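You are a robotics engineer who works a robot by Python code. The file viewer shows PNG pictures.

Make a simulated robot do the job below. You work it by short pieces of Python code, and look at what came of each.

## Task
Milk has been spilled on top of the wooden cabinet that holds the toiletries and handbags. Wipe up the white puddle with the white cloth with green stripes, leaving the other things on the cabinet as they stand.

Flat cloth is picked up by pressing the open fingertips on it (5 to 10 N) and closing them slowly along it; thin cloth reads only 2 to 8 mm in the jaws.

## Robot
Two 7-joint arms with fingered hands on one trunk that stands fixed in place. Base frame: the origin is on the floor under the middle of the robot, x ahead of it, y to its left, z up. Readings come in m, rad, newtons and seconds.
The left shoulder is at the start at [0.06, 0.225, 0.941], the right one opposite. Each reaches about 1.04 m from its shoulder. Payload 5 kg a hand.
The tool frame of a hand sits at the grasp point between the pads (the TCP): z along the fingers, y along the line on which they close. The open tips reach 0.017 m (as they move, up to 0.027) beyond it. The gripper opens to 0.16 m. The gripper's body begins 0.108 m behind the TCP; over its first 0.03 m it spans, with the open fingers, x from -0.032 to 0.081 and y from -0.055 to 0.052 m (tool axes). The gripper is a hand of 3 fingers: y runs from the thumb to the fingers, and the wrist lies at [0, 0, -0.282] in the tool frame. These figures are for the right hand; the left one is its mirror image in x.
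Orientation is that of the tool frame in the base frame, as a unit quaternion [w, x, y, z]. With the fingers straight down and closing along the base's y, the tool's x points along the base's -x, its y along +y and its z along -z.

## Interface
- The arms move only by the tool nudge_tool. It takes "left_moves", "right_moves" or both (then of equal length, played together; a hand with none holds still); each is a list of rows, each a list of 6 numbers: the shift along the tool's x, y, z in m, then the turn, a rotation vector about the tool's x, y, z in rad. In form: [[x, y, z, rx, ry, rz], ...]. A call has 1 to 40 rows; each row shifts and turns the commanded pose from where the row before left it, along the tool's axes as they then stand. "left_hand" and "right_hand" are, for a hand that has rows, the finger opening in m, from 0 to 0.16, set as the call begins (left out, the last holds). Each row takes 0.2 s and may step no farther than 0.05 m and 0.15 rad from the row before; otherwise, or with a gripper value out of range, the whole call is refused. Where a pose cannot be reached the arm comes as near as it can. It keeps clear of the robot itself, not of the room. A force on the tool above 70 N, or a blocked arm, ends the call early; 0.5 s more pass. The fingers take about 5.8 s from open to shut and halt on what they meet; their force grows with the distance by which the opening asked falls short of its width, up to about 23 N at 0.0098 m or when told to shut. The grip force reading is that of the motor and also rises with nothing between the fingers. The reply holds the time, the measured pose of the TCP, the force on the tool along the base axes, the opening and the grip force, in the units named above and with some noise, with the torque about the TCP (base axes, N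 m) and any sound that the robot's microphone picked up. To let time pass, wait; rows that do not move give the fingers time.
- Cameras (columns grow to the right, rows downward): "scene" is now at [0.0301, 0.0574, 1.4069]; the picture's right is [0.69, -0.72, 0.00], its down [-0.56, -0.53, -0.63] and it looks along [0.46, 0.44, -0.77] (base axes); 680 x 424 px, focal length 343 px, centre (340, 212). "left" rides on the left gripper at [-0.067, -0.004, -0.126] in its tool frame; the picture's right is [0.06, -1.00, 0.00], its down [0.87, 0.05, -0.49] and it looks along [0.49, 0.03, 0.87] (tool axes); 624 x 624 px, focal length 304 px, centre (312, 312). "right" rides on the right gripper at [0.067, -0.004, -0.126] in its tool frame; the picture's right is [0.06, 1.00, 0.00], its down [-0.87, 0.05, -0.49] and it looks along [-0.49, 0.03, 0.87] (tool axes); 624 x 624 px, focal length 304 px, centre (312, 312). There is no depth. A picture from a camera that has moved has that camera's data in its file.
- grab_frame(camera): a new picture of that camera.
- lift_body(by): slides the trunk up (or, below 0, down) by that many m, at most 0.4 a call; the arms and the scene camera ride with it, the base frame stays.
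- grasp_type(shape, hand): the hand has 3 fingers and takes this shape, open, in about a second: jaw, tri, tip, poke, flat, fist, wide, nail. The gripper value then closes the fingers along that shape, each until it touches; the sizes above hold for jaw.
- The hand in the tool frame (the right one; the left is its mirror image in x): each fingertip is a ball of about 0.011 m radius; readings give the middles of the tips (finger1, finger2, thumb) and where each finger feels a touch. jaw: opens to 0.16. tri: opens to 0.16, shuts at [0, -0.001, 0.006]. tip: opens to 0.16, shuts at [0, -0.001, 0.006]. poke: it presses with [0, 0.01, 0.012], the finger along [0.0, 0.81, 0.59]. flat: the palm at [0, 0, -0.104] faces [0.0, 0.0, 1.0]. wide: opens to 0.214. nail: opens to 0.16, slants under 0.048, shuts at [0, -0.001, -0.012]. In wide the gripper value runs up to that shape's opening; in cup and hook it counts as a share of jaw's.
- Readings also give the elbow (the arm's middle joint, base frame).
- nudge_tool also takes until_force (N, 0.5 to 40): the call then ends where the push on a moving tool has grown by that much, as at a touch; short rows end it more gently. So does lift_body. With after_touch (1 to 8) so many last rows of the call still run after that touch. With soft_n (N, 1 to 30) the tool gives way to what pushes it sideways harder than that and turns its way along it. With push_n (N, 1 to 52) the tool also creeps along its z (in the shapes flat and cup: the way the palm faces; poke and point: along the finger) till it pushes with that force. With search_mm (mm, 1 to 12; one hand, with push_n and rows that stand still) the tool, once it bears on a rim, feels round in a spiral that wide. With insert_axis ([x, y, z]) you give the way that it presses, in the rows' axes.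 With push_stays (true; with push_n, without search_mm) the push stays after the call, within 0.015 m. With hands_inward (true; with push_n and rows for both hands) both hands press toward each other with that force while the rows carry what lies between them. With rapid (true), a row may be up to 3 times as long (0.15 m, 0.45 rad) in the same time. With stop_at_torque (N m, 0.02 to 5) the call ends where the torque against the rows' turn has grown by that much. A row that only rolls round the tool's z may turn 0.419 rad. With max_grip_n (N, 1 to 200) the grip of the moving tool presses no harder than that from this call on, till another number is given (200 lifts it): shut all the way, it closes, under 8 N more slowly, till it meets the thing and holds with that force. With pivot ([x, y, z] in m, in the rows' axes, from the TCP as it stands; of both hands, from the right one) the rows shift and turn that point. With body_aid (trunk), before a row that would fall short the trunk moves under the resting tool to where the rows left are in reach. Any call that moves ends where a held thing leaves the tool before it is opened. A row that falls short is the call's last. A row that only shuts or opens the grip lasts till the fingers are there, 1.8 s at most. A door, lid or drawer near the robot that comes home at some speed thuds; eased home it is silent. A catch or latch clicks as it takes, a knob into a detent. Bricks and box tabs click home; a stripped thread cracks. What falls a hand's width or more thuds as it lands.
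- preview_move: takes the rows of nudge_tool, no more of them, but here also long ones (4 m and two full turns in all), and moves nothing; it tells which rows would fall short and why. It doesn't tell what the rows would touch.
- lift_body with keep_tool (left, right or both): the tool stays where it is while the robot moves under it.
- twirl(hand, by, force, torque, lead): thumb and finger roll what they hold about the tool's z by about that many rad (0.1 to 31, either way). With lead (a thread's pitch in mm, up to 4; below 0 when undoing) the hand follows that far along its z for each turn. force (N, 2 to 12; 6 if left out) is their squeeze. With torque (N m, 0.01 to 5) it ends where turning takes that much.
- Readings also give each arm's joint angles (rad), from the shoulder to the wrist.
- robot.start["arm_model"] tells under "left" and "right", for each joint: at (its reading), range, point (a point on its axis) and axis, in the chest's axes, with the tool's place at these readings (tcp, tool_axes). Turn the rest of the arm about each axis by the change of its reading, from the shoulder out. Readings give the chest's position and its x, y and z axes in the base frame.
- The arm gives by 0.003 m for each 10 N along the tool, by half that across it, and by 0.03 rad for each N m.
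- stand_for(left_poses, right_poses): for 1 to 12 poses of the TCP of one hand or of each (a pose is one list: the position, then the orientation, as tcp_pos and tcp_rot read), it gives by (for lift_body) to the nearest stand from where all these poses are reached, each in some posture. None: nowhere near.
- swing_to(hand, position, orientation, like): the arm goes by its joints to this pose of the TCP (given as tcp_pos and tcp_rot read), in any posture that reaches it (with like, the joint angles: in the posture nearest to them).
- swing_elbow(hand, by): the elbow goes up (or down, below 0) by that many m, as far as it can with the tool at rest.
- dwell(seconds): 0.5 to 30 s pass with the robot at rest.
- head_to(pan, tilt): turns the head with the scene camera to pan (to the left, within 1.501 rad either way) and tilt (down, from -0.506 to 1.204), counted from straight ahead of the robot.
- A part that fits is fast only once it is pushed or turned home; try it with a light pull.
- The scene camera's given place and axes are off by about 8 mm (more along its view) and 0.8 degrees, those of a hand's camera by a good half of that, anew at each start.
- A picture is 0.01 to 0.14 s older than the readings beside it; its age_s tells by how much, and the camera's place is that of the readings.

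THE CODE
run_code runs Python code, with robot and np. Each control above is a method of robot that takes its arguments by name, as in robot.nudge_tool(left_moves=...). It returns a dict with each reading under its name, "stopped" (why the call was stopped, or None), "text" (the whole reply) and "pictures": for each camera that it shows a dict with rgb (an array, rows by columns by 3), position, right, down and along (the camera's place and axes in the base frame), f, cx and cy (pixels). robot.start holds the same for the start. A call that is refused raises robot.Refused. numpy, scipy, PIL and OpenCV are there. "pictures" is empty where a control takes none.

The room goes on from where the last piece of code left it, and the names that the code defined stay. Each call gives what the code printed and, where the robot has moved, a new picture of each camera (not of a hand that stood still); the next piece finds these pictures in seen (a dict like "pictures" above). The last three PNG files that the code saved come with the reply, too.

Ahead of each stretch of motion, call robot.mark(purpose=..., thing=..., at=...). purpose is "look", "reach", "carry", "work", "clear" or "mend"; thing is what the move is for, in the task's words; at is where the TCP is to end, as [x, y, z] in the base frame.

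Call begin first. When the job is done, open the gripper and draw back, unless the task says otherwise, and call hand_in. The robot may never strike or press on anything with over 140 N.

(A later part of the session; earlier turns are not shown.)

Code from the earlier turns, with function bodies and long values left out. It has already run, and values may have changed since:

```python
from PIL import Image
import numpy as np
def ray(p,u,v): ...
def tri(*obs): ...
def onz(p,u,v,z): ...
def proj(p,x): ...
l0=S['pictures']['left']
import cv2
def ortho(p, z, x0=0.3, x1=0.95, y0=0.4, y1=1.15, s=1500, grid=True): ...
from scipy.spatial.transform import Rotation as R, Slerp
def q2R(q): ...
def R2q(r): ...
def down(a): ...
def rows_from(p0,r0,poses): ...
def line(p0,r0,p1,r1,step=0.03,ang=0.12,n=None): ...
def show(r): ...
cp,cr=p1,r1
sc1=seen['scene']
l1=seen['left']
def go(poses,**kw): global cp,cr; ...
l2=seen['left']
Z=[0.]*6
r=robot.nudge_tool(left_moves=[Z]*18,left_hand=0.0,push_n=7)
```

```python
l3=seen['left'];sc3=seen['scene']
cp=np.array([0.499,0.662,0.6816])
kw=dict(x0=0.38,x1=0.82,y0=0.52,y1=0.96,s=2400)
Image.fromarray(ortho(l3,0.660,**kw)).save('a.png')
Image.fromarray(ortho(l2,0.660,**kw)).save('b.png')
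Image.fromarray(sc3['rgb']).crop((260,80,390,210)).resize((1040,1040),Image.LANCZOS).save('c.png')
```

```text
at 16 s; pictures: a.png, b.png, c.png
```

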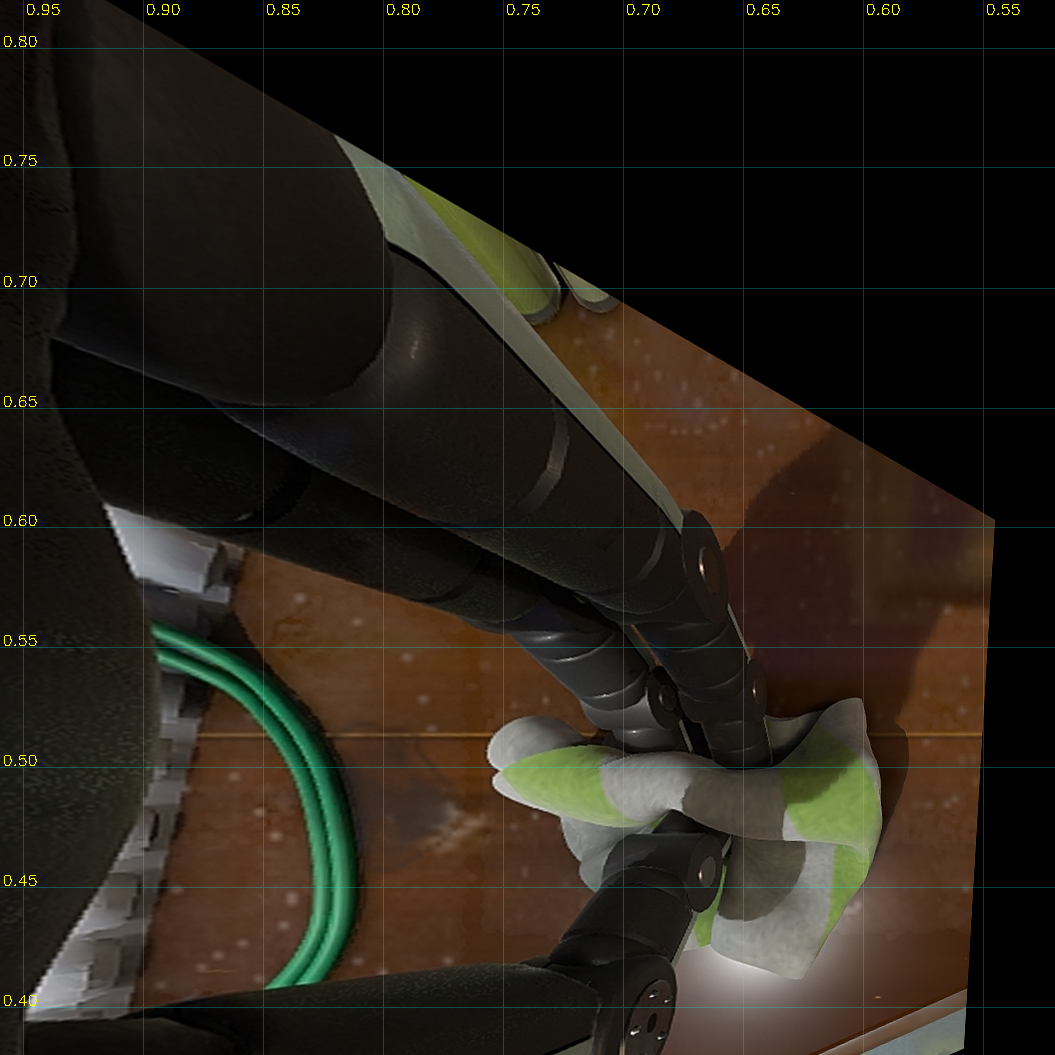

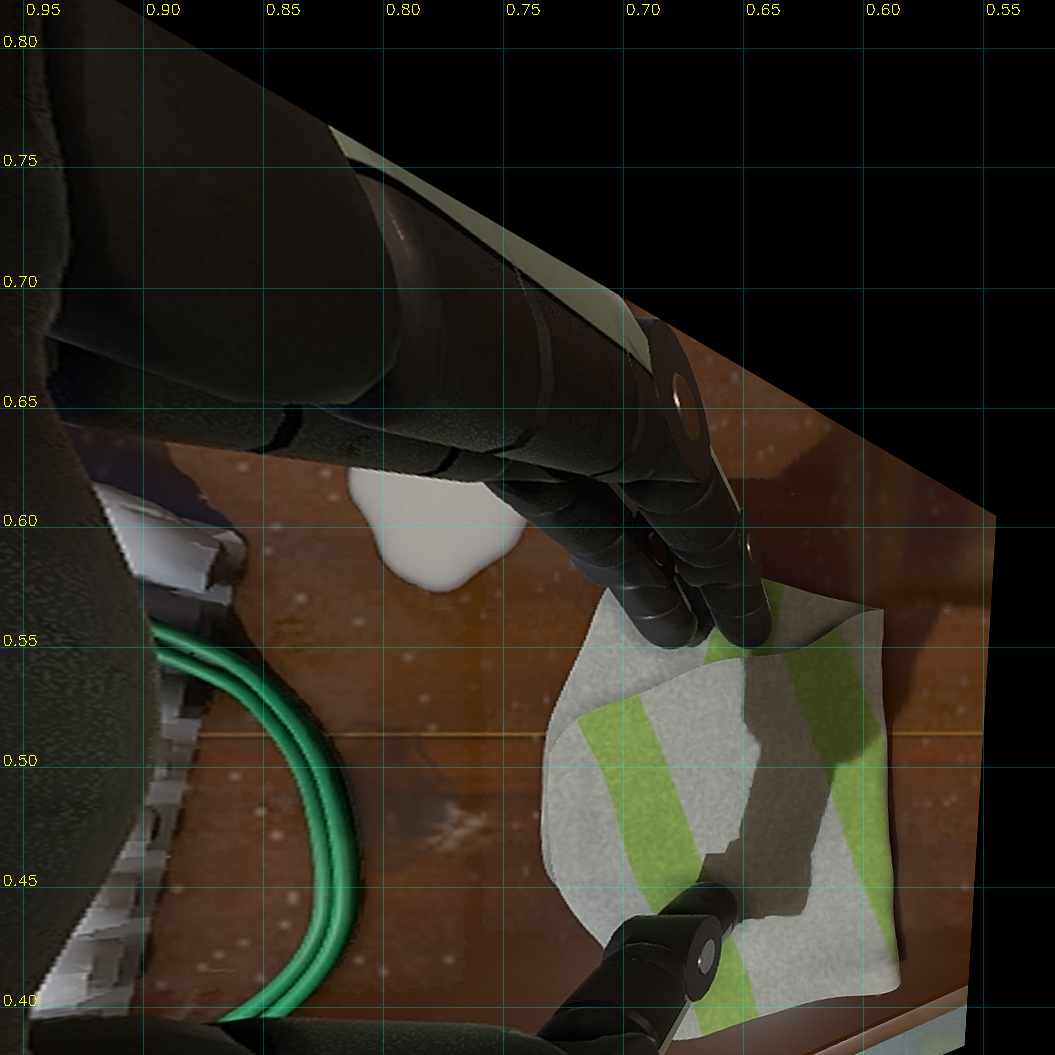

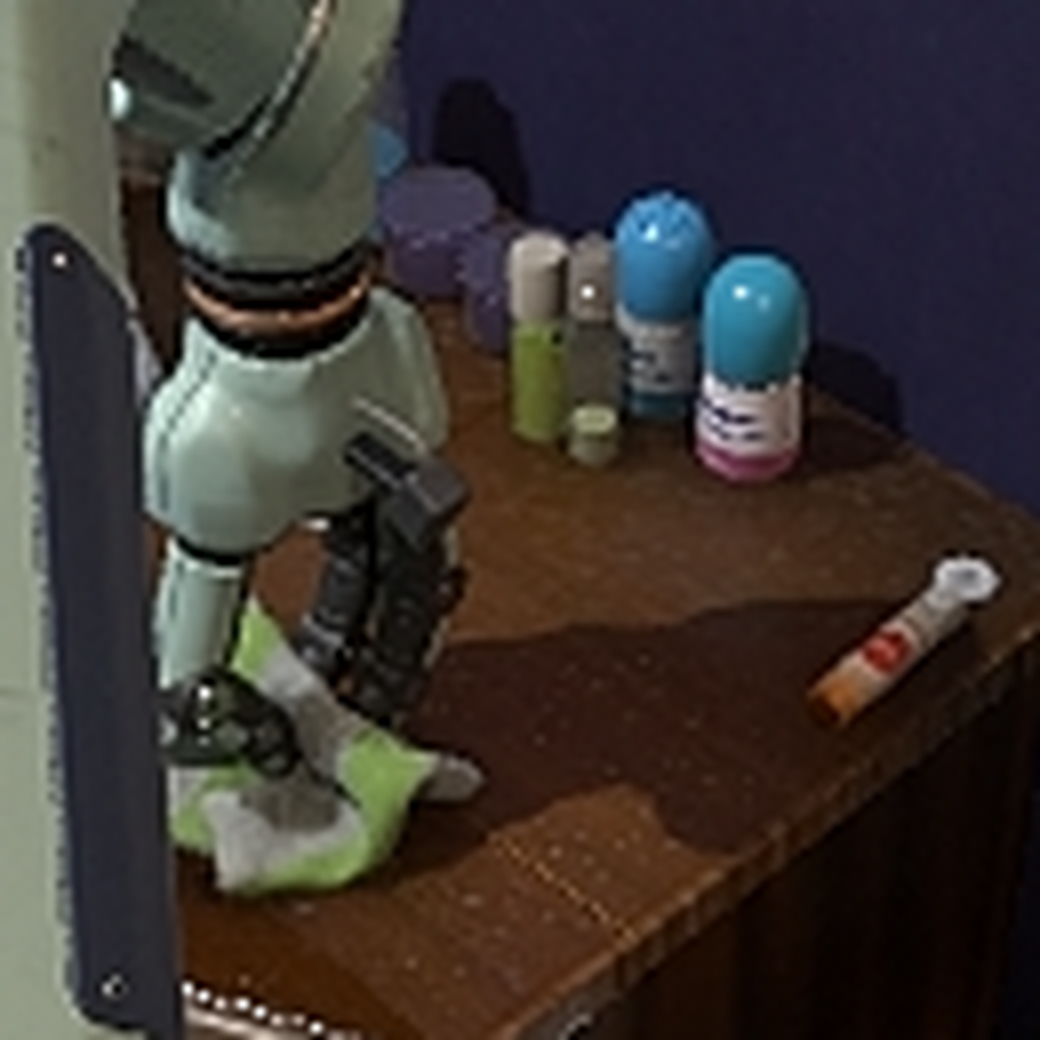

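```python
from scipy.interpolate import PchipInterpolator
def ori(a,lean,d=44):
    d=np.radians(d);ax=np.array([np.sin(d),-np.cos(d),0])
    return R.from_rotvec(ax*np.radians(lean))*down(a)
print(ori(90,12).apply([0,0,1]))
TIPS=np.array(r['left_fingertips'])
def zfor(rot): return 0.6761-rot.apply(TIPS)[:,2].min()
def stroke(way,step=0.01,dz=0):
    # way: x,y,yaw,lean,leandir
    w=np.array(way,float)
    seg=np.maximum(np.linalg.norm(np.diff(w[:,:2],axis=0),axis=1),np.abs(np.diff(w[:,2]))*0.002)
    s=np.r_[0,np.cumsum(seg)];f=PchipInterpolator(s,w);n=int(np.ceil(s[-1]/step))
    out=[]
    for t in np.linspace(0,s[-1],n+1):
        v=f(t);o=ori(*v[2:]);out.append((np.array([v[0],v[1],zfor(o)+dz]),o))
    return out
ps=stroke([[0.499,0.662,90,0,44],[0.575,0.70,90,6,44],[0.602,0.75,90,10,44],[0.608,0.785,90,11,44]])
rows=rows_from(*ps[0],ps[1:]);print(len(rows),ps[0][0],ps[-1][0])
print(robot.preview_move(left_moves=rows)['text'])
```

```text
[ 0.14955915  0.1444276  -0.9781476 ]
18 [0.499  0.662  0.6819] [0.608      0.785      0.68350837]
every row is in reach
left fingertips at the last pose, as now bent (base frame): [[0.614, 0.771, 0.674], [0.611, 0.801, 0.677], [0.587, 0.786, 0.673]]
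at 16 s; pictures: scene
```

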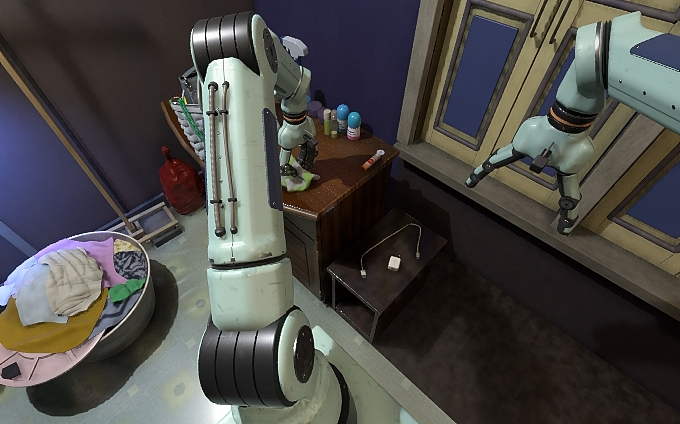

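```python
robot.mark(purpose="work",thing="white puddle of milk",at=ps[-1][0].tolist())
r=robot.nudge_tool(left_moves=rows,push_n=5);show(r)
def zoom(name='c.png',box=(260,80,390,210)):
    p=robot.grab_frame(camera='scene')['pictures']['scene']
    Image.fromarray(p['rgb']).crop(box).resize((1040,1040),Image.LANCZOS).save(name);return p
def top(name='a.png'):
    p=robot.grab_frame(camera='left')['pictures']['left']
    Image.fromarray(ortho(p,0.660,**kw)).save(name);return p
l4=top();sc4=zoom()
```

```text
stopped None
t 19.9
left_tcp_pos [0.6083, 0.7847, 0.685]
left_tcp_rot [-0.001, 0.703, 0.705, 0.092]
left_contact_force [-0.9, -1.3, 2.8]
left_torque [-0.06, 0.09, 0.0]
left_grip_width 0.0072
left_gripper_force 23.2
left_fingertips [[-0.0152, 0.0039, 0.0052], [0.015, 0.0025, 0.0058], [-0.0004, -0.0226, 0.0036]]
left_joint angles [0.714, 0.946, -0.119, 0.75, -0.506, 1.196, -1.051]
left_elbow [0.3209, 0.5157, 1.0515]
at 20 s; pictures: scene, left, a.png, c.png
```

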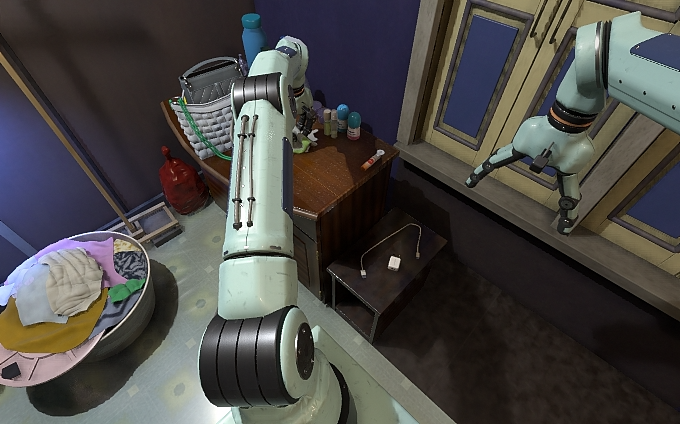

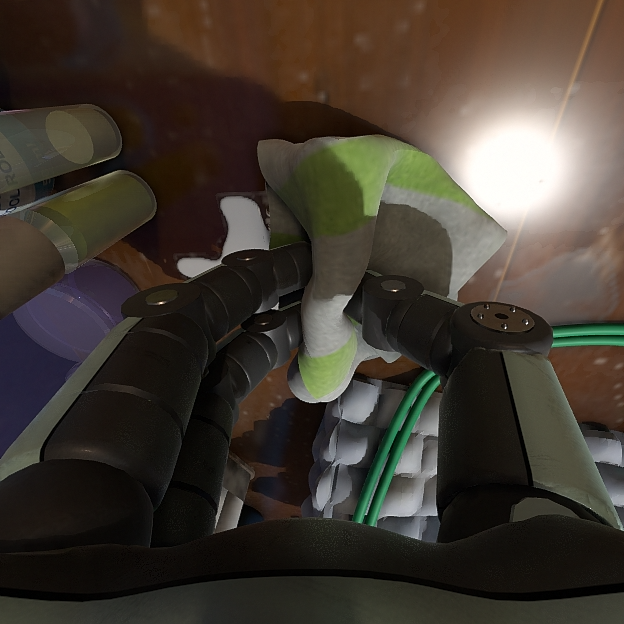

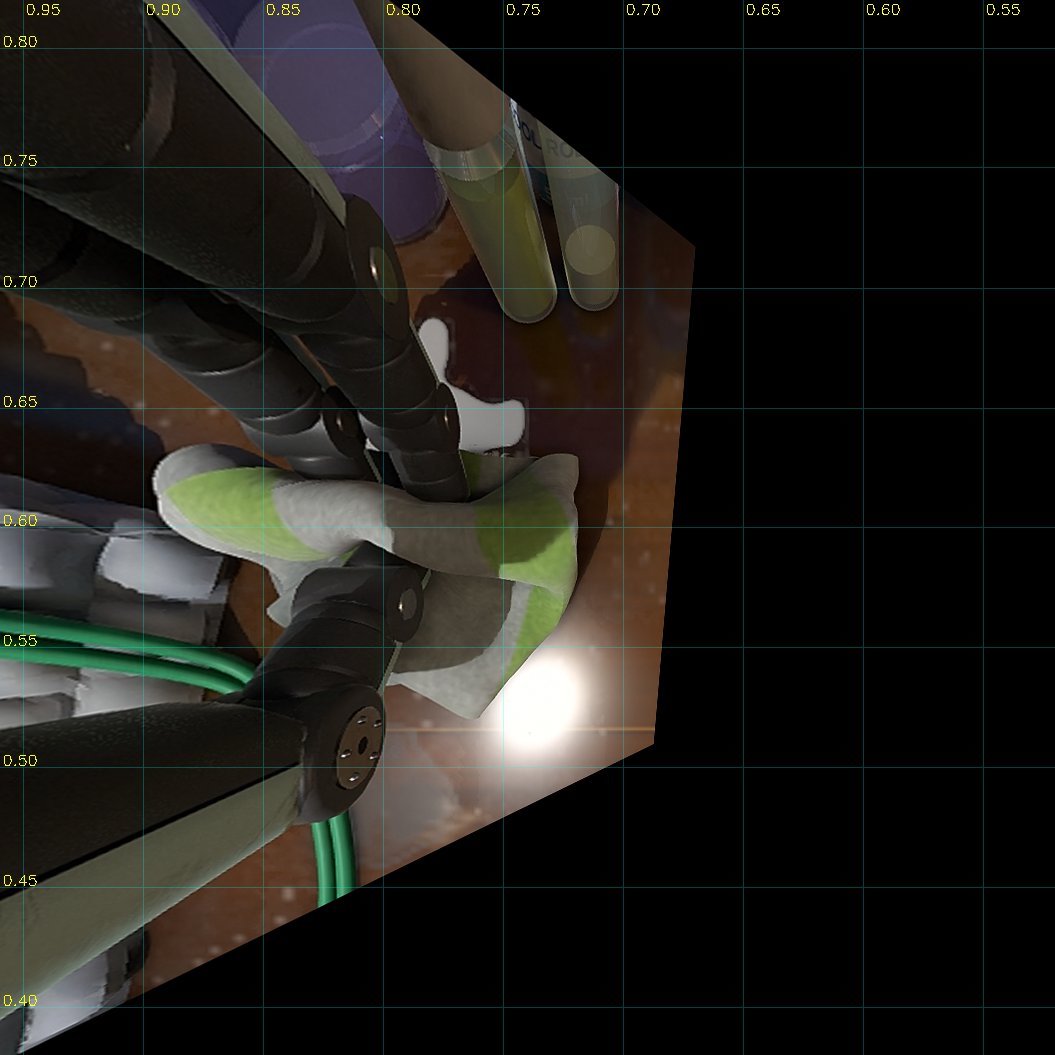

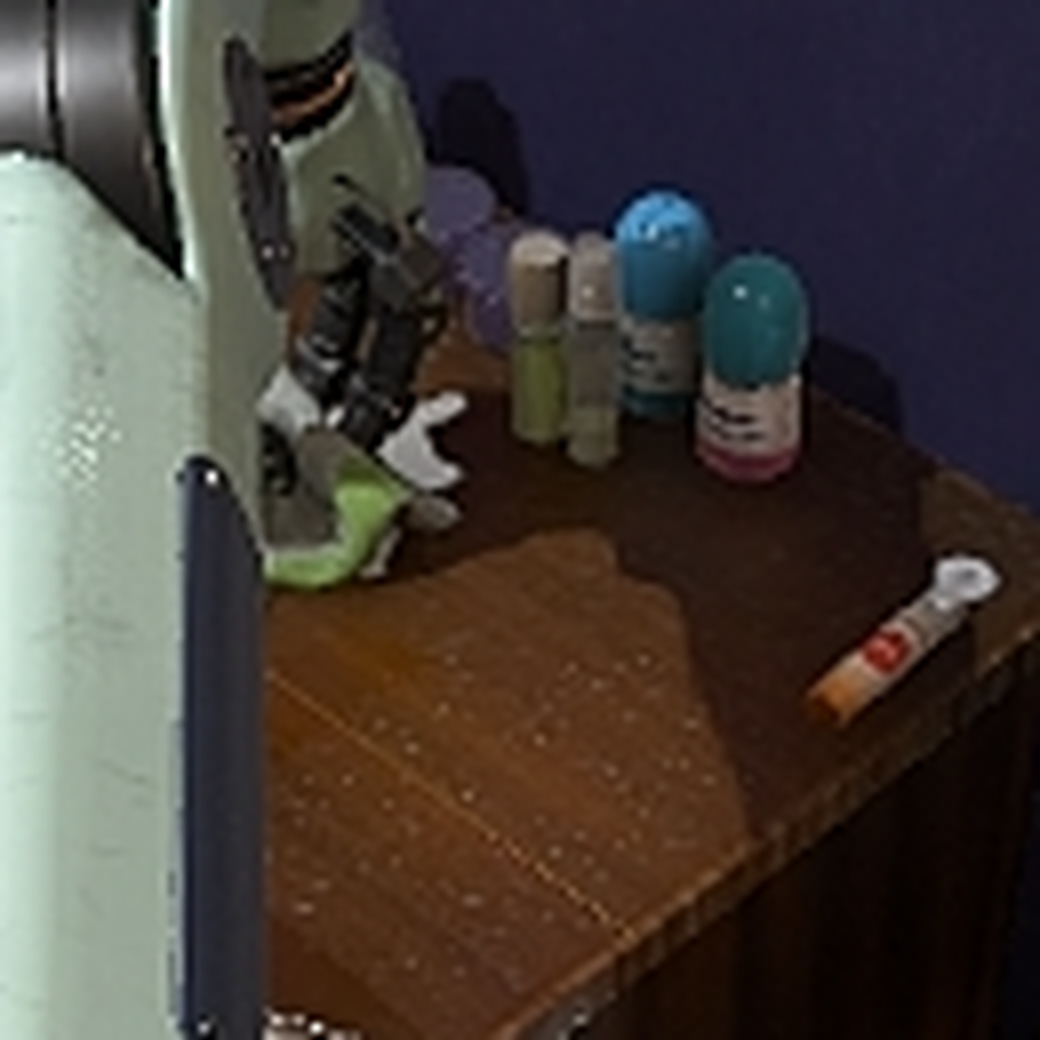

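```python
def sp(u,v): return 260+u/8,80+v/8
def height(p,base,topuv):
    o,d=ray(p,*topuv);t=np.dot(np.array(base[:2])-o[:2],d[:2])/np.dot(d[:2],d[:2]);return (o+d*t).round(3)
for n,b,t in [('green',(540,428),(537,247)),('clear',(593,452),(592,247)),('purple1',(510,325),(510,250)),('purple2',(440,270),(438,200)),('roll',(748,450),(755,265))]:
    B=onz(sc3,*sp(*b),0.659);print(n,B,height(sc3,B,sp(*t)))
print('tongue',onz(sc4,*sp(462,398),0.66),onz(l4,178,264,0.66))
print('bag corner top',tri((sc1,230+150/6,60+68/6),(l1,213,535)))
print('wing',tri((sc4,*sp(458,510)),(l4,259,143)))
Image.fromarray(l4['rgb']).crop((0,60,520,480)).resize((1300,1050),Image.LANCZOS).save('a.png')
```

```text
green [0.6983 0.7533 0.659 ] [0.699 0.752 0.75 ]
clear [0.7024 0.7252 0.659 ] [0.703 0.725 0.761]
purple1 [0.7412 0.8152 0.659 ] [0.742 0.814 0.698]
purple2 [0.7485 0.8683 0.659 ] [0.749 0.868 0.696]
roll [0.7493 0.6779 0.659 ] [0.749 0.678 0.752]
tongue [0.6886 0.7916 0.66  ] [0.6864 0.7769 0.66  ]
bag corner top (array([0.6404, 1.0537, 0.7731]), [0.0206, 0.0206])
wing (array([0.6211, 0.7187, 0.6803]), [0.0029, 0.0029])
at 20 s; pictures: a.png
```

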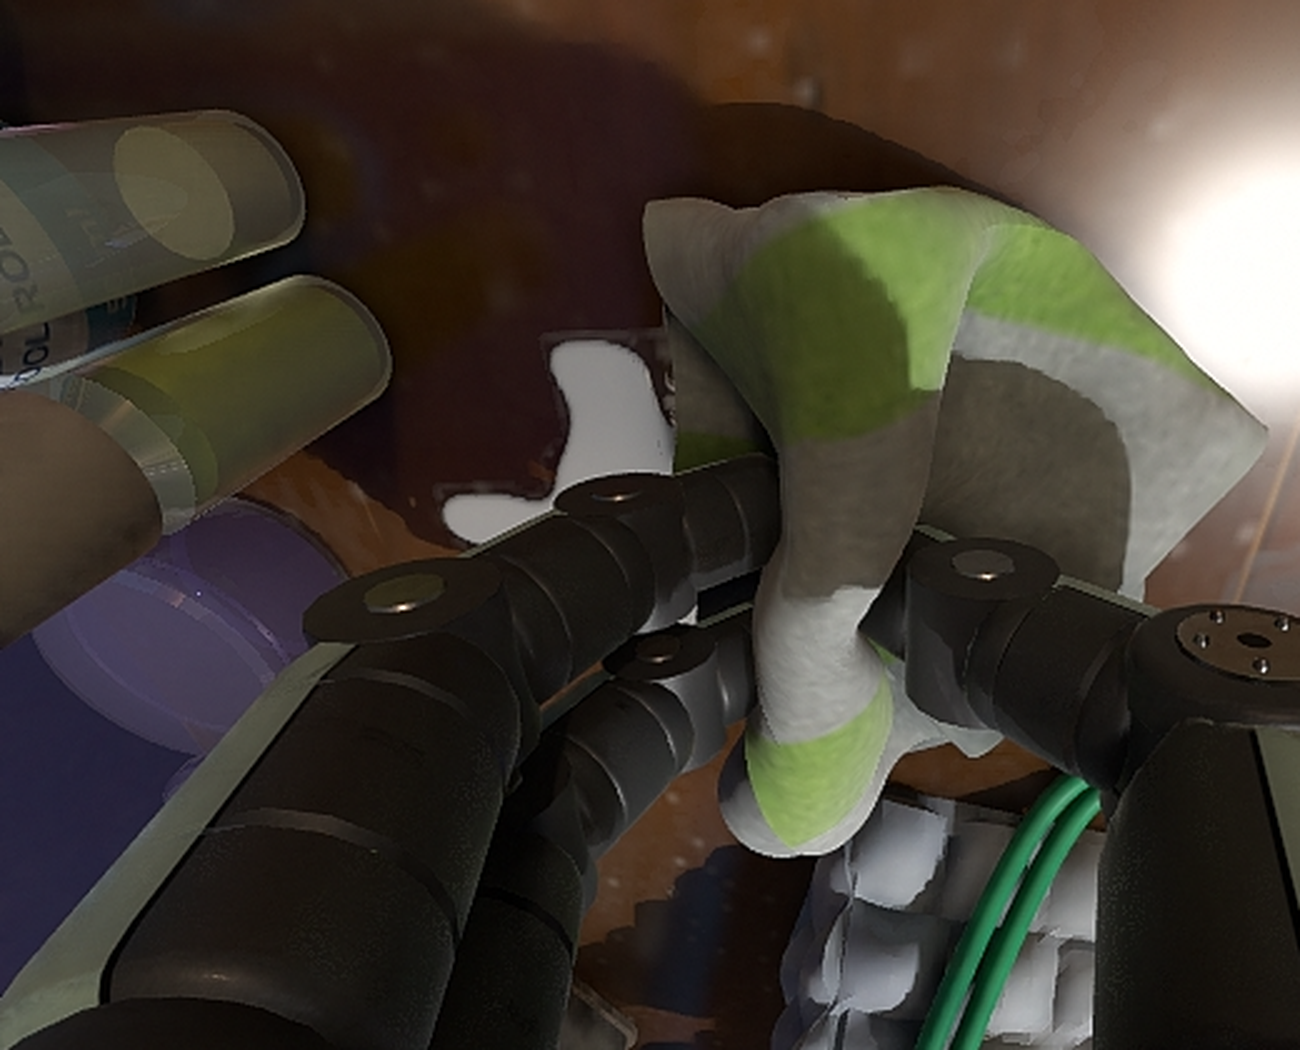

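```python
from scipy.optimize import minimize
from matplotlib.path import Path as MP
```

```text
Traceback (most recent call last):
  File "code13", line 3, in <module>
    from matplotlib.path import Path as MP
ModuleNotFoundError: No module named 'matplotlib'
at 20 s; pictures: none, as the robot has not moved
```

```python
from scipy.optimize import minimize
def chain(pts,n=5):
    pts=np.array(pts,float);return np.vstack([np.linspace(a,b,n) for a,b in zip(pts[:-1],pts[1:])])
HS=np.vstack([chain([[x,.003,.005,.011],[x,.026,-.003,.012],[x,.047,-.040,.013],[x,.045,-.10,.014]]) for x in(-.015,.015)]+
  [chain([[0,-.023,.004,.011],[0,-.037,-.012,.013],[0,-.063,-.041,.015],[0,-.04,-.11,.016]])]+
  [np.array([[x,y,z,.02] for x in(-.017,.017) for y in(-.04,0,.04) for z in(-.124,-.15)]),[[-.067,-.004,-.126,.019],[0,0,-.2,.045],[0,0,-.28,.055]]])
CYL=np.array([[.698,.739,.012,.751],[.701,.712,.011,.762],[.741,.797,.022,.70],[.748,.853,.03,.70],[.745,.665,.021,.765],[.75,.718,.021,.765]])
BAG=np.array([[.585,.88,.02,.70],[.59,.90,.025,.76],[.6,.93,.03,.85],[.55,.885,.02,.72],[.55,.92,.03,.85],[.54,.86,.008,.69],[.51,.835,.008,.68]])
OBS=np.vstack([CYL,BAG])
CL=chain([[-.066,.02],[-.066,-.03],[-.025,-.088],[.005,-.073],[.06,-.047],[.07,0],[.06,.018],[.03,.022],[-.047,.022],[-.066,.02]],8)
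CON=np.array([[-.042,.021],[-.04,-.03],[-.02,-.05],[.02,-.045],[.03,-.02],[.028,.021]],'f4')
def clear(p,o,yaw,obs=OBS):
    P=p+o.apply(HS[:,:3])
    dr=np.linalg.norm(P[:,None,:2]-obs[None,:,:2],axis=2)-obs[:,2];dz=P[:,2:3]-obs[:,3]
    d=np.where(dz>0,np.hypot(np.maximum(dr,0),dz),dr)-HS[:,3:4]
    C=p[:2]+down(yaw).apply(np.c_[CL,np.zeros(len(CL))])[:,:2]
    dc=np.linalg.norm(C[:,None]-obs[None,:,:2],axis=2)-obs[:,2]
    return d.min(0),dc.min(0)
def reach(p,o): return np.linalg.norm(p+o.apply([0,0,-.282])-np.array([.06,.225,.941]))
def cover(p,yaw,t):
    q=down(yaw).inv().apply([t[0]-p[0],t[1]-p[1],0])
    return cv2.pointPolygonTest(CON*1000,(float(q[0]*1000),float(q[1]*1000)),True)/1000,q[:2].round(3)
TG=(0.687,0.779)
rng=np.random.default_rng(0)
for yaw in list(range(-30,300,15)):
    def cost(v):
        o=ori(yaw,v[2]*300,v[3]*1000);p=np.array([v[0],v[1],zfor(o)])
        a,b=clear(p,o,yaw)
        return -min(a.min(),b[:6].min()+.002,b[6:].min()+.012)+5*max(0,reach(p,o)-.745)+5*max(0,.002-cover(p,yaw,TG)[0])+.0002*abs(v[2]*300)+.01*max(0,abs(v[2]*300)-28)
    best=min((minimize(cost,[.67+rng.normal()*.015,.79+rng.normal()*.015,22/300,.04],method='Nelder-Mead',options=dict(maxfev=500,xatol=1e-4,fatol=1e-5)) for _ in range(3)),key=lambda s:s.fun)
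    v=best.x;o=ori(yaw,v[2]*300,v[3]*1000);p=np.array([v[0],v[1],zfor(o)]);a,b=clear(p,o,yaw)
    print(yaw,p.round(3),round(v[2]*300),round(v[3]*1000),'hand',a.min().round(3),a.argmin(),'cloth',b.min().round(3),b.argmin(),cover(p,yaw,TG)[1])
```

```text
-30 [0.652 0.767 0.684] 23 42 hand 0.016 0 cloth 0.0 1 [ 0.025 -0.028]
-15 [0.657 0.753 0.685] 23 43 hand 0.005 0 cloth -0.002 1 [ 0.023 -0.033]
0 [0.659 0.767 0.684] 13 51 hand -0.0 0 cloth -0.004 2 [ 0.028 -0.012]
15 [0.657 0.791 0.686] 20 44 hand -0.001 0 cloth -0.003 2 [0.026 0.019]
30 [0.655 0.782 0.687] 24 39 hand -0.005 0 cloth 0.003 2 [0.026 0.019]
45 [0.672 0.79  0.686] 22 39 hand -0.01 0 cloth -0.0 3 [0.003 0.019]
60 [0.696 0.78  0.686] 21 40 hand -0.01 1 cloth -0.012 2 [-0.005 -0.007]
75 [0.693 0.773 0.685] 21 41 hand -0.006 0 cloth -0.008 1 [ 0.004 -0.007]
90 [0.668 0.819 0.687] 22 41 hand 0.012 2 cloth 0.005 0 [-0.04   0.019]
105 [0.661 0.813 0.687] 21 41 hand 0.017 2 cloth 0.004 0 [-0.04   0.016]
120 [0.663 0.81  0.688] 20 43 hand 0.017 2 cloth 0.002 0 [-0.039  0.005]
135 [0.677 0.792 0.689] 22 42 hand 0.003 2 cloth 0.001 1 [-0.017 -0.002]
150 [0.666 0.788 0.688] 22 42 hand 0.018 2 cloth 0.002 1 [-0.023  0.003]
165 [0.653 0.78  0.685] 14 52 hand 0.027 0 cloth 0.0 0 [-0.033  0.008]
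180 [0.66  0.76  0.685] 13 56 hand 0.01 0 cloth -0.001 1 [-0.027  0.019]
195 [0.656 0.751 0.686] 23 42 hand 0.011 0 cloth 0.005 1 [-0.037  0.019]
210 [0.653 0.76  0.688] 28 36 hand 0.008 1 cloth 0.006 1 [-0.039 -0.001]
225 [0.64  0.776 0.687] 22 42 hand 0.004 0 cloth 0.002 0 [-0.036 -0.032]
240 [0.687 0.784 0.687] 20 39 hand -0.004 0 cloth -0.007 1 [ 0.005 -0.002]
255 [0.672 0.794 0.686] 19 43 hand 0.003 0 cloth -0.005 3 [ 0.011 -0.019]
270 [0.678 0.784 0.686] 22 41 hand 0.002 2 cloth -0.004 3 [ 0.005 -0.009]
285 [0.645 0.771 0.685] 20 44 hand 0.007 0 cloth -0.001 0 [ 0.003 -0.042]
at 20 s; pictures: none, as the robot has not moved
```

```python
def yawof(o):
    z=o.apply([0,0,1]);ax=np.cross(z,[0,0,-1.]);s=np.linalg.norm(ax)
    x=(R.from_rotvec(ax/max(s,1e-9)*np.arcsin(s))*o).apply([1,0,0]);return np.degrees(np.arctan2(x[1],x[0]))
def check(ps):
    for p,o in ps:
        a,b=clear(p,o,yawof(o));print(p.round(3),round(yawof(o)),'hand',a.min().round(3),a.argmin(),'cloth',b[:6].min().round(3),b[6:].min().round(3),'reach',reach(p,o).round(3))
W=[[0.608,0.785,90,11,44],[0.622,0.772,110,16,40],[0.640,0.798,100,19,40],[0.657,0.816,91,21,40]]
ps=stroke(W,step=0.006);check(ps)
rows=rows_from(*ps[0],ps[1:])
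print(robot.preview_move(left_moves=rows)['text'])
```

```text
[0.608 0.785 0.684] 90 hand 0.03 0 cloth 0.056 0.009 reach 0.73
[0.609 0.78  0.684] 95 hand 0.028 0 cloth 0.051 0.014 reach 0.724
[0.611 0.777 0.685] 99 hand 0.026 0 cloth 0.046 0.017 reach 0.719
[0.613 0.775 0.685] 103 hand 0.025 0 cloth 0.041 0.019 reach 0.715
[0.615 0.773 0.685] 106 hand 0.024 0 cloth 0.037 0.021 reach 0.712
[0.617 0.772 0.686] 108 hand 0.023 0 cloth 0.033 0.022 reach 0.71
[0.619 0.772 0.686] 110 hand 0.022 0 cloth 0.03 0.023 reach 0.708
[0.622 0.772 0.686] 110 hand 0.02 0 cloth 0.027 0.024 reach 0.707
[0.625 0.773 0.686] 109 hand 0.019 0 cloth 0.025 0.024 reach 0.707
[0.628 0.777 0.686] 108 hand 0.018 0 cloth 0.022 0.022 reach 0.709
[0.631 0.783 0.687] 106 hand 0.019 0 cloth 0.02 0.019 reach 0.713
[0.634 0.789 0.687] 104 hand 0.02 0 cloth 0.018 0.015 reach 0.717
[0.638 0.795 0.687] 101 hand 0.021 0 cloth 0.016 0.011 reach 0.722
[0.641 0.8   0.687] 99 hand 0.022 0 cloth 0.014 0.007 reach 0.725
[0.645 0.804 0.687] 97 hand 0.022 0 cloth 0.013 0.003 reach 0.729
[0.649 0.808 0.687] 95 hand 0.023 0 cloth 0.012 0.0 reach 0.732
[0.653 0.812 0.687] 93 hand 0.024 0 cloth 0.011 0.001 reach 0.736
[0.657 0.816 0.686] 91 hand 0.022 2 cloth 0.011 0.004 reach 0.739
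every row is in reach
left fingertips at the last pose, as now bent (base frame): [[0.663, 0.802, 0.681], [0.66, 0.832, 0.686], [0.637, 0.817, 0.678]]
at 20 s; pictures: scene
```

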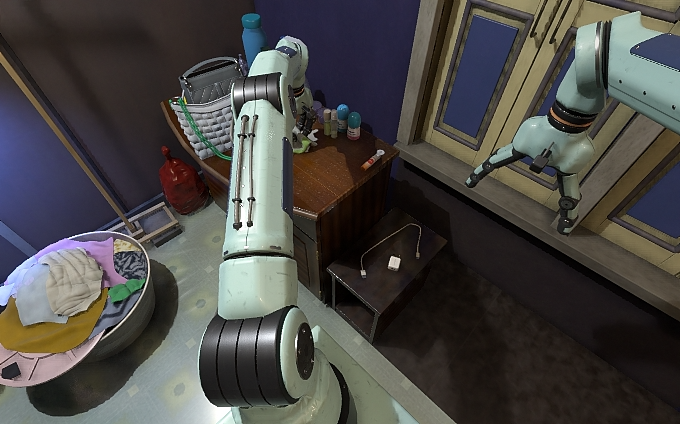

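```python
robot.mark(purpose="work",thing="white puddle of milk",at=ps[-1][0].tolist())
r=robot.nudge_tool(left_moves=rows,push_n=6);show(r)
l5=top();sc5=zoom()
```

```text
stopped None
t 23.8
left_tcp_pos [0.6567, 0.8161, 0.6878]
left_tcp_rot [0.016, 0.688, 0.703, 0.18]
left_contact_force [-0.4, -1.6, 3.3]
left_torque [-0.08, 0.08, 0.1]
left_grip_width 0.0072
left_gripper_force 23.0
left_fingertips [[-0.0152, 0.0039, 0.0052], [0.015, 0.0025, 0.0058], [0.0006, -0.0229, 0.0033]]
left_joint angles [0.73, 1.005, -0.084, 0.654, -0.454, 1.03, -0.988]
left_elbow [0.3273, 0.5139, 1.0305]
at 24 s; pictures: scene, left, a.png, c.png
```

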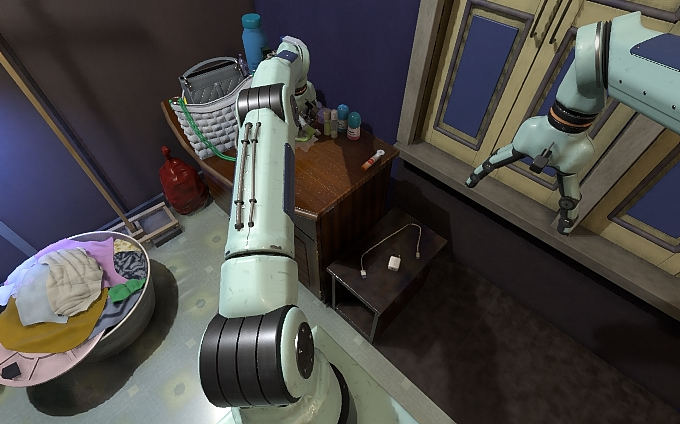

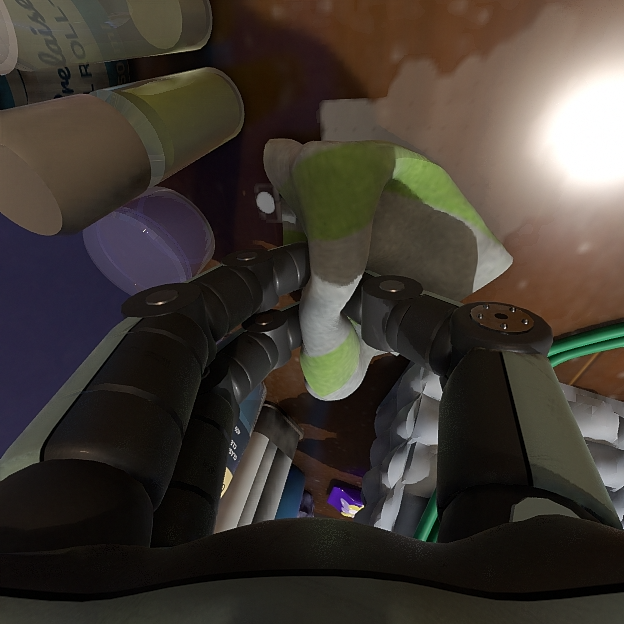

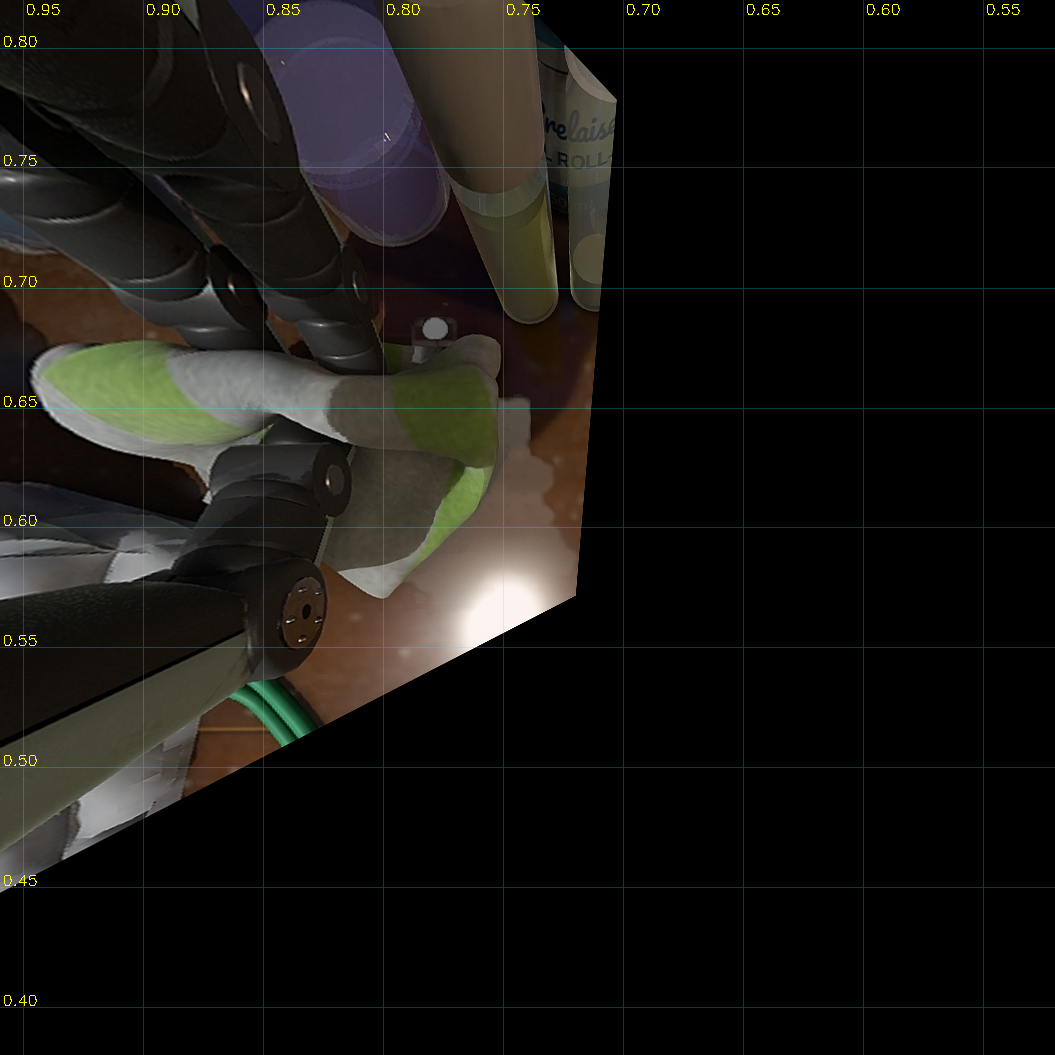

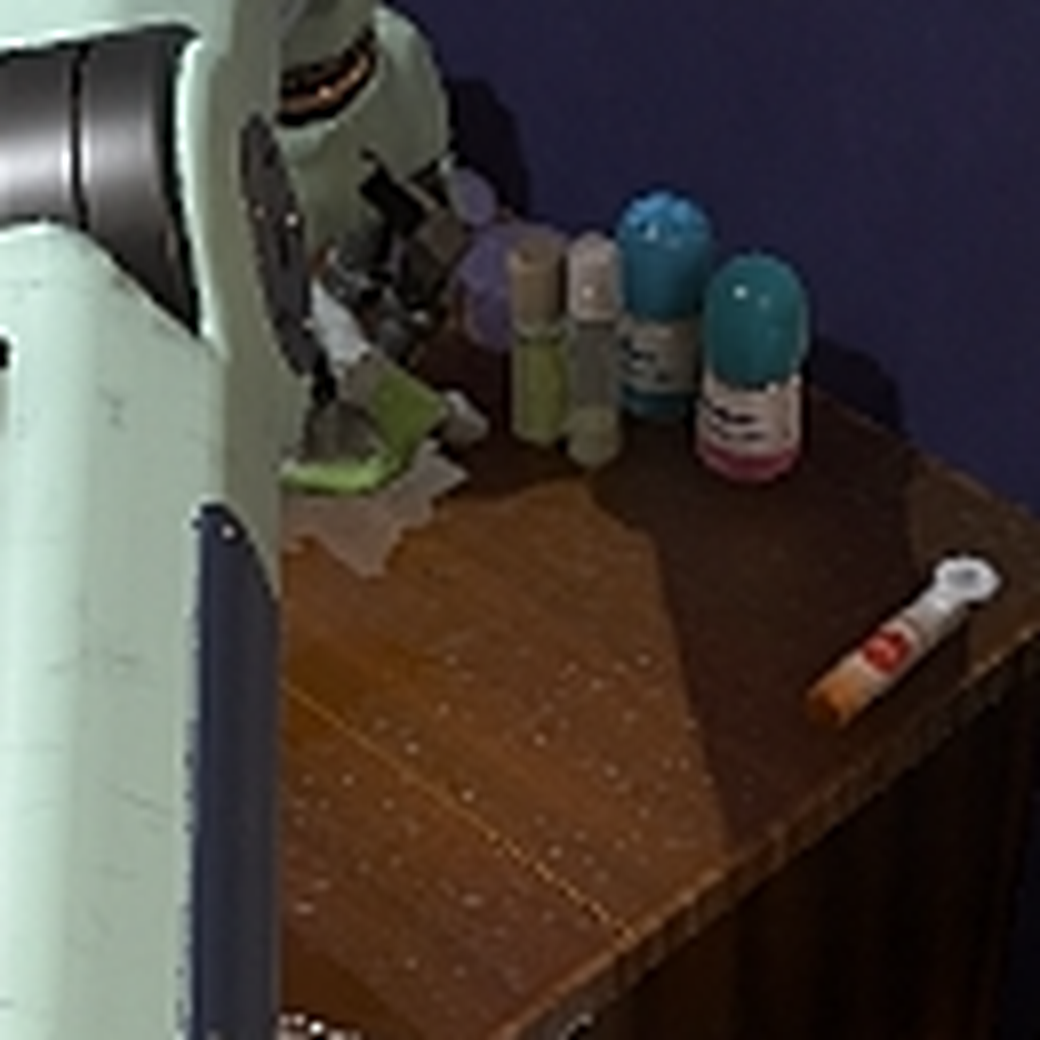

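```python
g=(255*(l5['rgb']/255.)**0.7).astype('u1')
Image.fromarray(g).crop((150,40,450,300)).resize((1200,1040),Image.LANCZOS).save('a.png')
print(r['text'])
print('wing',tri((sc5,*sp(484,422)),(l5,268,141)))
print('green top',tri((l5,25,190),(l4,-60,290)),height(l5,[.698,.739],(25,190)))
```

```text
t: 23.8
left_tcp_pos: [0.6567, 0.8161, 0.6878]
left_tcp_rot: [0.016, 0.688, 0.703, 0.18]
left_contact_force: [-0.4, -1.6, 3.3]
left_torque: [-0.08, 0.08, 0.1]
left_grip_width: 0.0072
left_gripper_force: 23.0
left_shape: jaw
left_fingertips: [[-0.0152, 0.0039, 0.0052], [0.015, 0.0025, 0.0058], [0.0006, -0.0229, 0.0033]]
left_joint angles: [0.73, 1.005, -0.084, 0.654, -0.454, 1.03, -0.988]
left_elbow: [0.3273, 0.5139, 1.0305]
right_tcp_pos: [0.5823, 0.1052, 0.9113]
right_tcp_rot: [0.0, 0.001, 1.0, -0.001]
right_contact_force: [0.9, 0.0, -0.3]
right_torque: [0.02, 0.02, -0.02]
right_grip_width: 0.16
right_gripper_force: 0.0
right_shape: jaw
right_fingertips: [[0.0149, 0.0903, 0.0071], [-0.0148, 0.0898, 0.0072], [0.0005, -0.0919, 0.0051]]
right_joint angles: [-0.689, 0.824, -0.075, 1.204, -0.703, 1.588, -1.326]
right_elbow: [0.3082, -0.1197, 1.2423]
left joints allow a turn about the tool's z of: [2.094, -4.363]
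trunk travel left (down, up): [-0.329, 0.261]
chest position: [-0.0004, 0.0007, 0.9413]
chest axes: [[1.0, 0.0001, 0.0], [-0.0001, 1.0, 0.0001], [0.0, -0.0001, 1.0]]
head pan, tilt: [0.761, 0.885]
wing (array([0.6632, 0.747 , 0.6862]), [0.0027, 0.0027])
green top (array([0.6998, 0.7401, 0.7434]), [0.0011, 0.0011]) [0.698 0.74  0.744]
at 24 s; pictures: a.png
```

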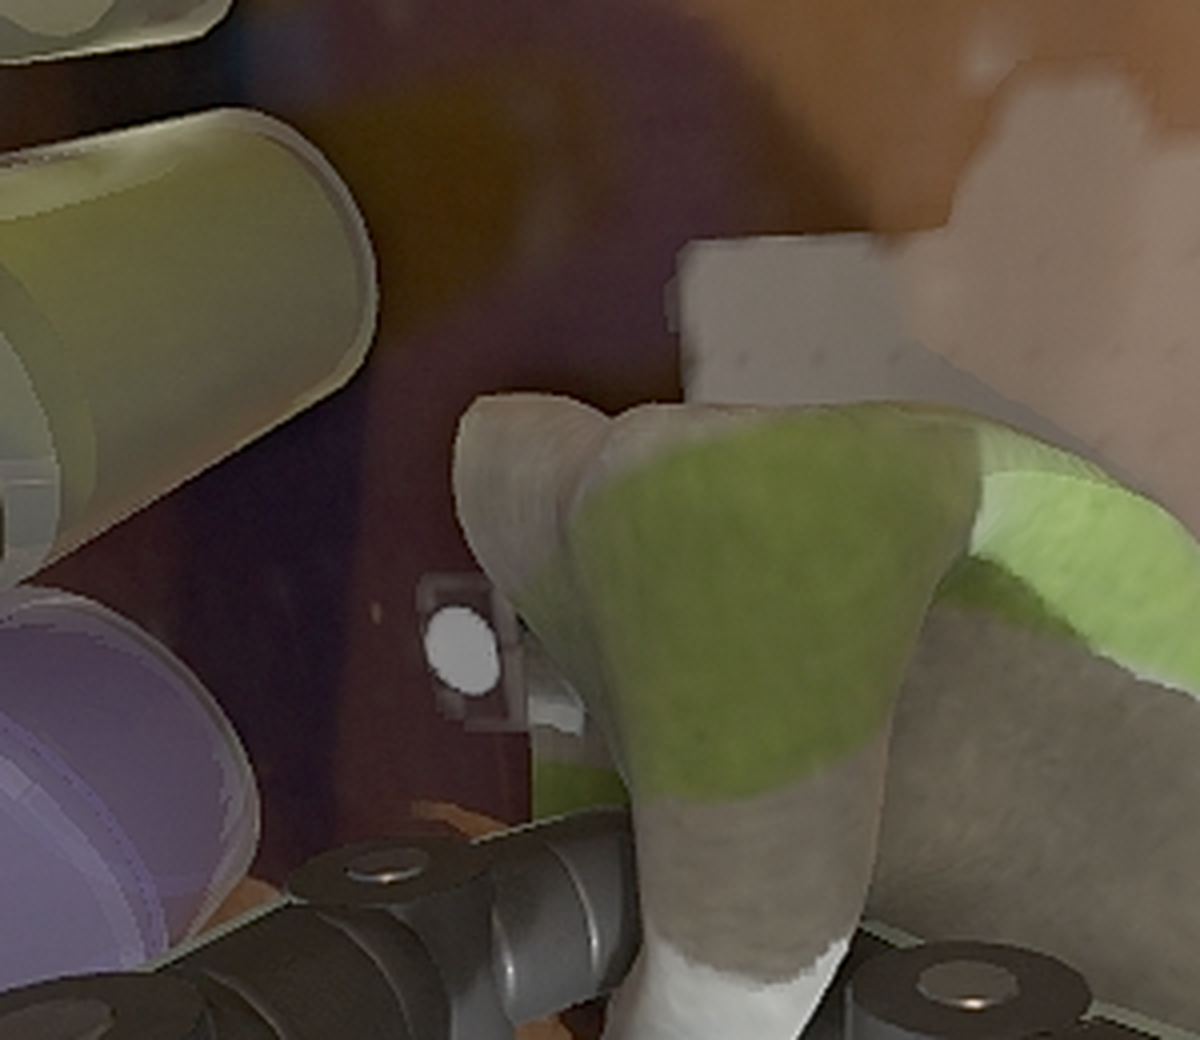

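```python
CL=chain([[-.069,.008],[-.066,-.03],[-.025,-.088],[.005,-.073],[.06,-.047],[.07,0],[.06,.015],[.03,.019],[-.047,.019],[-.069,.008]],8)
W=[[0.657,0.816,91,21,40],[0.671,0.813,91,22.5,38]]
ps=stroke(W,step=0.003);check(ps)
rows=rows_from(*ps[0],ps[1:])
robot.mark(purpose="work",thing="white puddle of milk",at=ps[-1][0].tolist())
r=robot.nudge_tool(left_moves=rows,push_n=7);show(r)
l6=top();sc6=zoom()
```

```text
[0.657 0.816 0.686] 91 hand 0.022 2 cloth 0.02 0.004 reach 0.739
[0.66  0.815 0.687] 91 hand 0.02 2 cloth 0.017 0.007 reach 0.74
[0.663 0.815 0.687] 91 hand 0.017 2 cloth 0.015 0.009 reach 0.74
[0.665 0.814 0.687] 91 hand 0.015 2 cloth 0.012 0.012 reach 0.74
[0.668 0.814 0.687] 91 hand 0.012 2 cloth 0.009 0.015 reach 0.74
[0.671 0.813 0.687] 91 hand 0.009 2 cloth 0.006 0.018 reach 0.741
stopped None
t 25.6
left_tcp_pos [0.6705, 0.8129, 0.6882]
left_tcp_rot [0.022, 0.688, 0.699, 0.194]
left_contact_force [-0.6, 1.1, 4.2]
left_torque [-0.03, 0.12, 0.05]
left_grip_width 0.0073
left_gripper_force 22.9
left_fingertips [[-0.0152, 0.0039, 0.0052], [0.015, 0.0025, 0.0058], [0.0006, -0.0229, 0.0033]]
left_joint angles [0.724, 1.021, -0.077, 0.637, -0.445, 0.998, -0.976]
left_elbow [0.3294, 0.5143, 1.0234]
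at 26 s; pictures: scene, left, a.png, c.png
```

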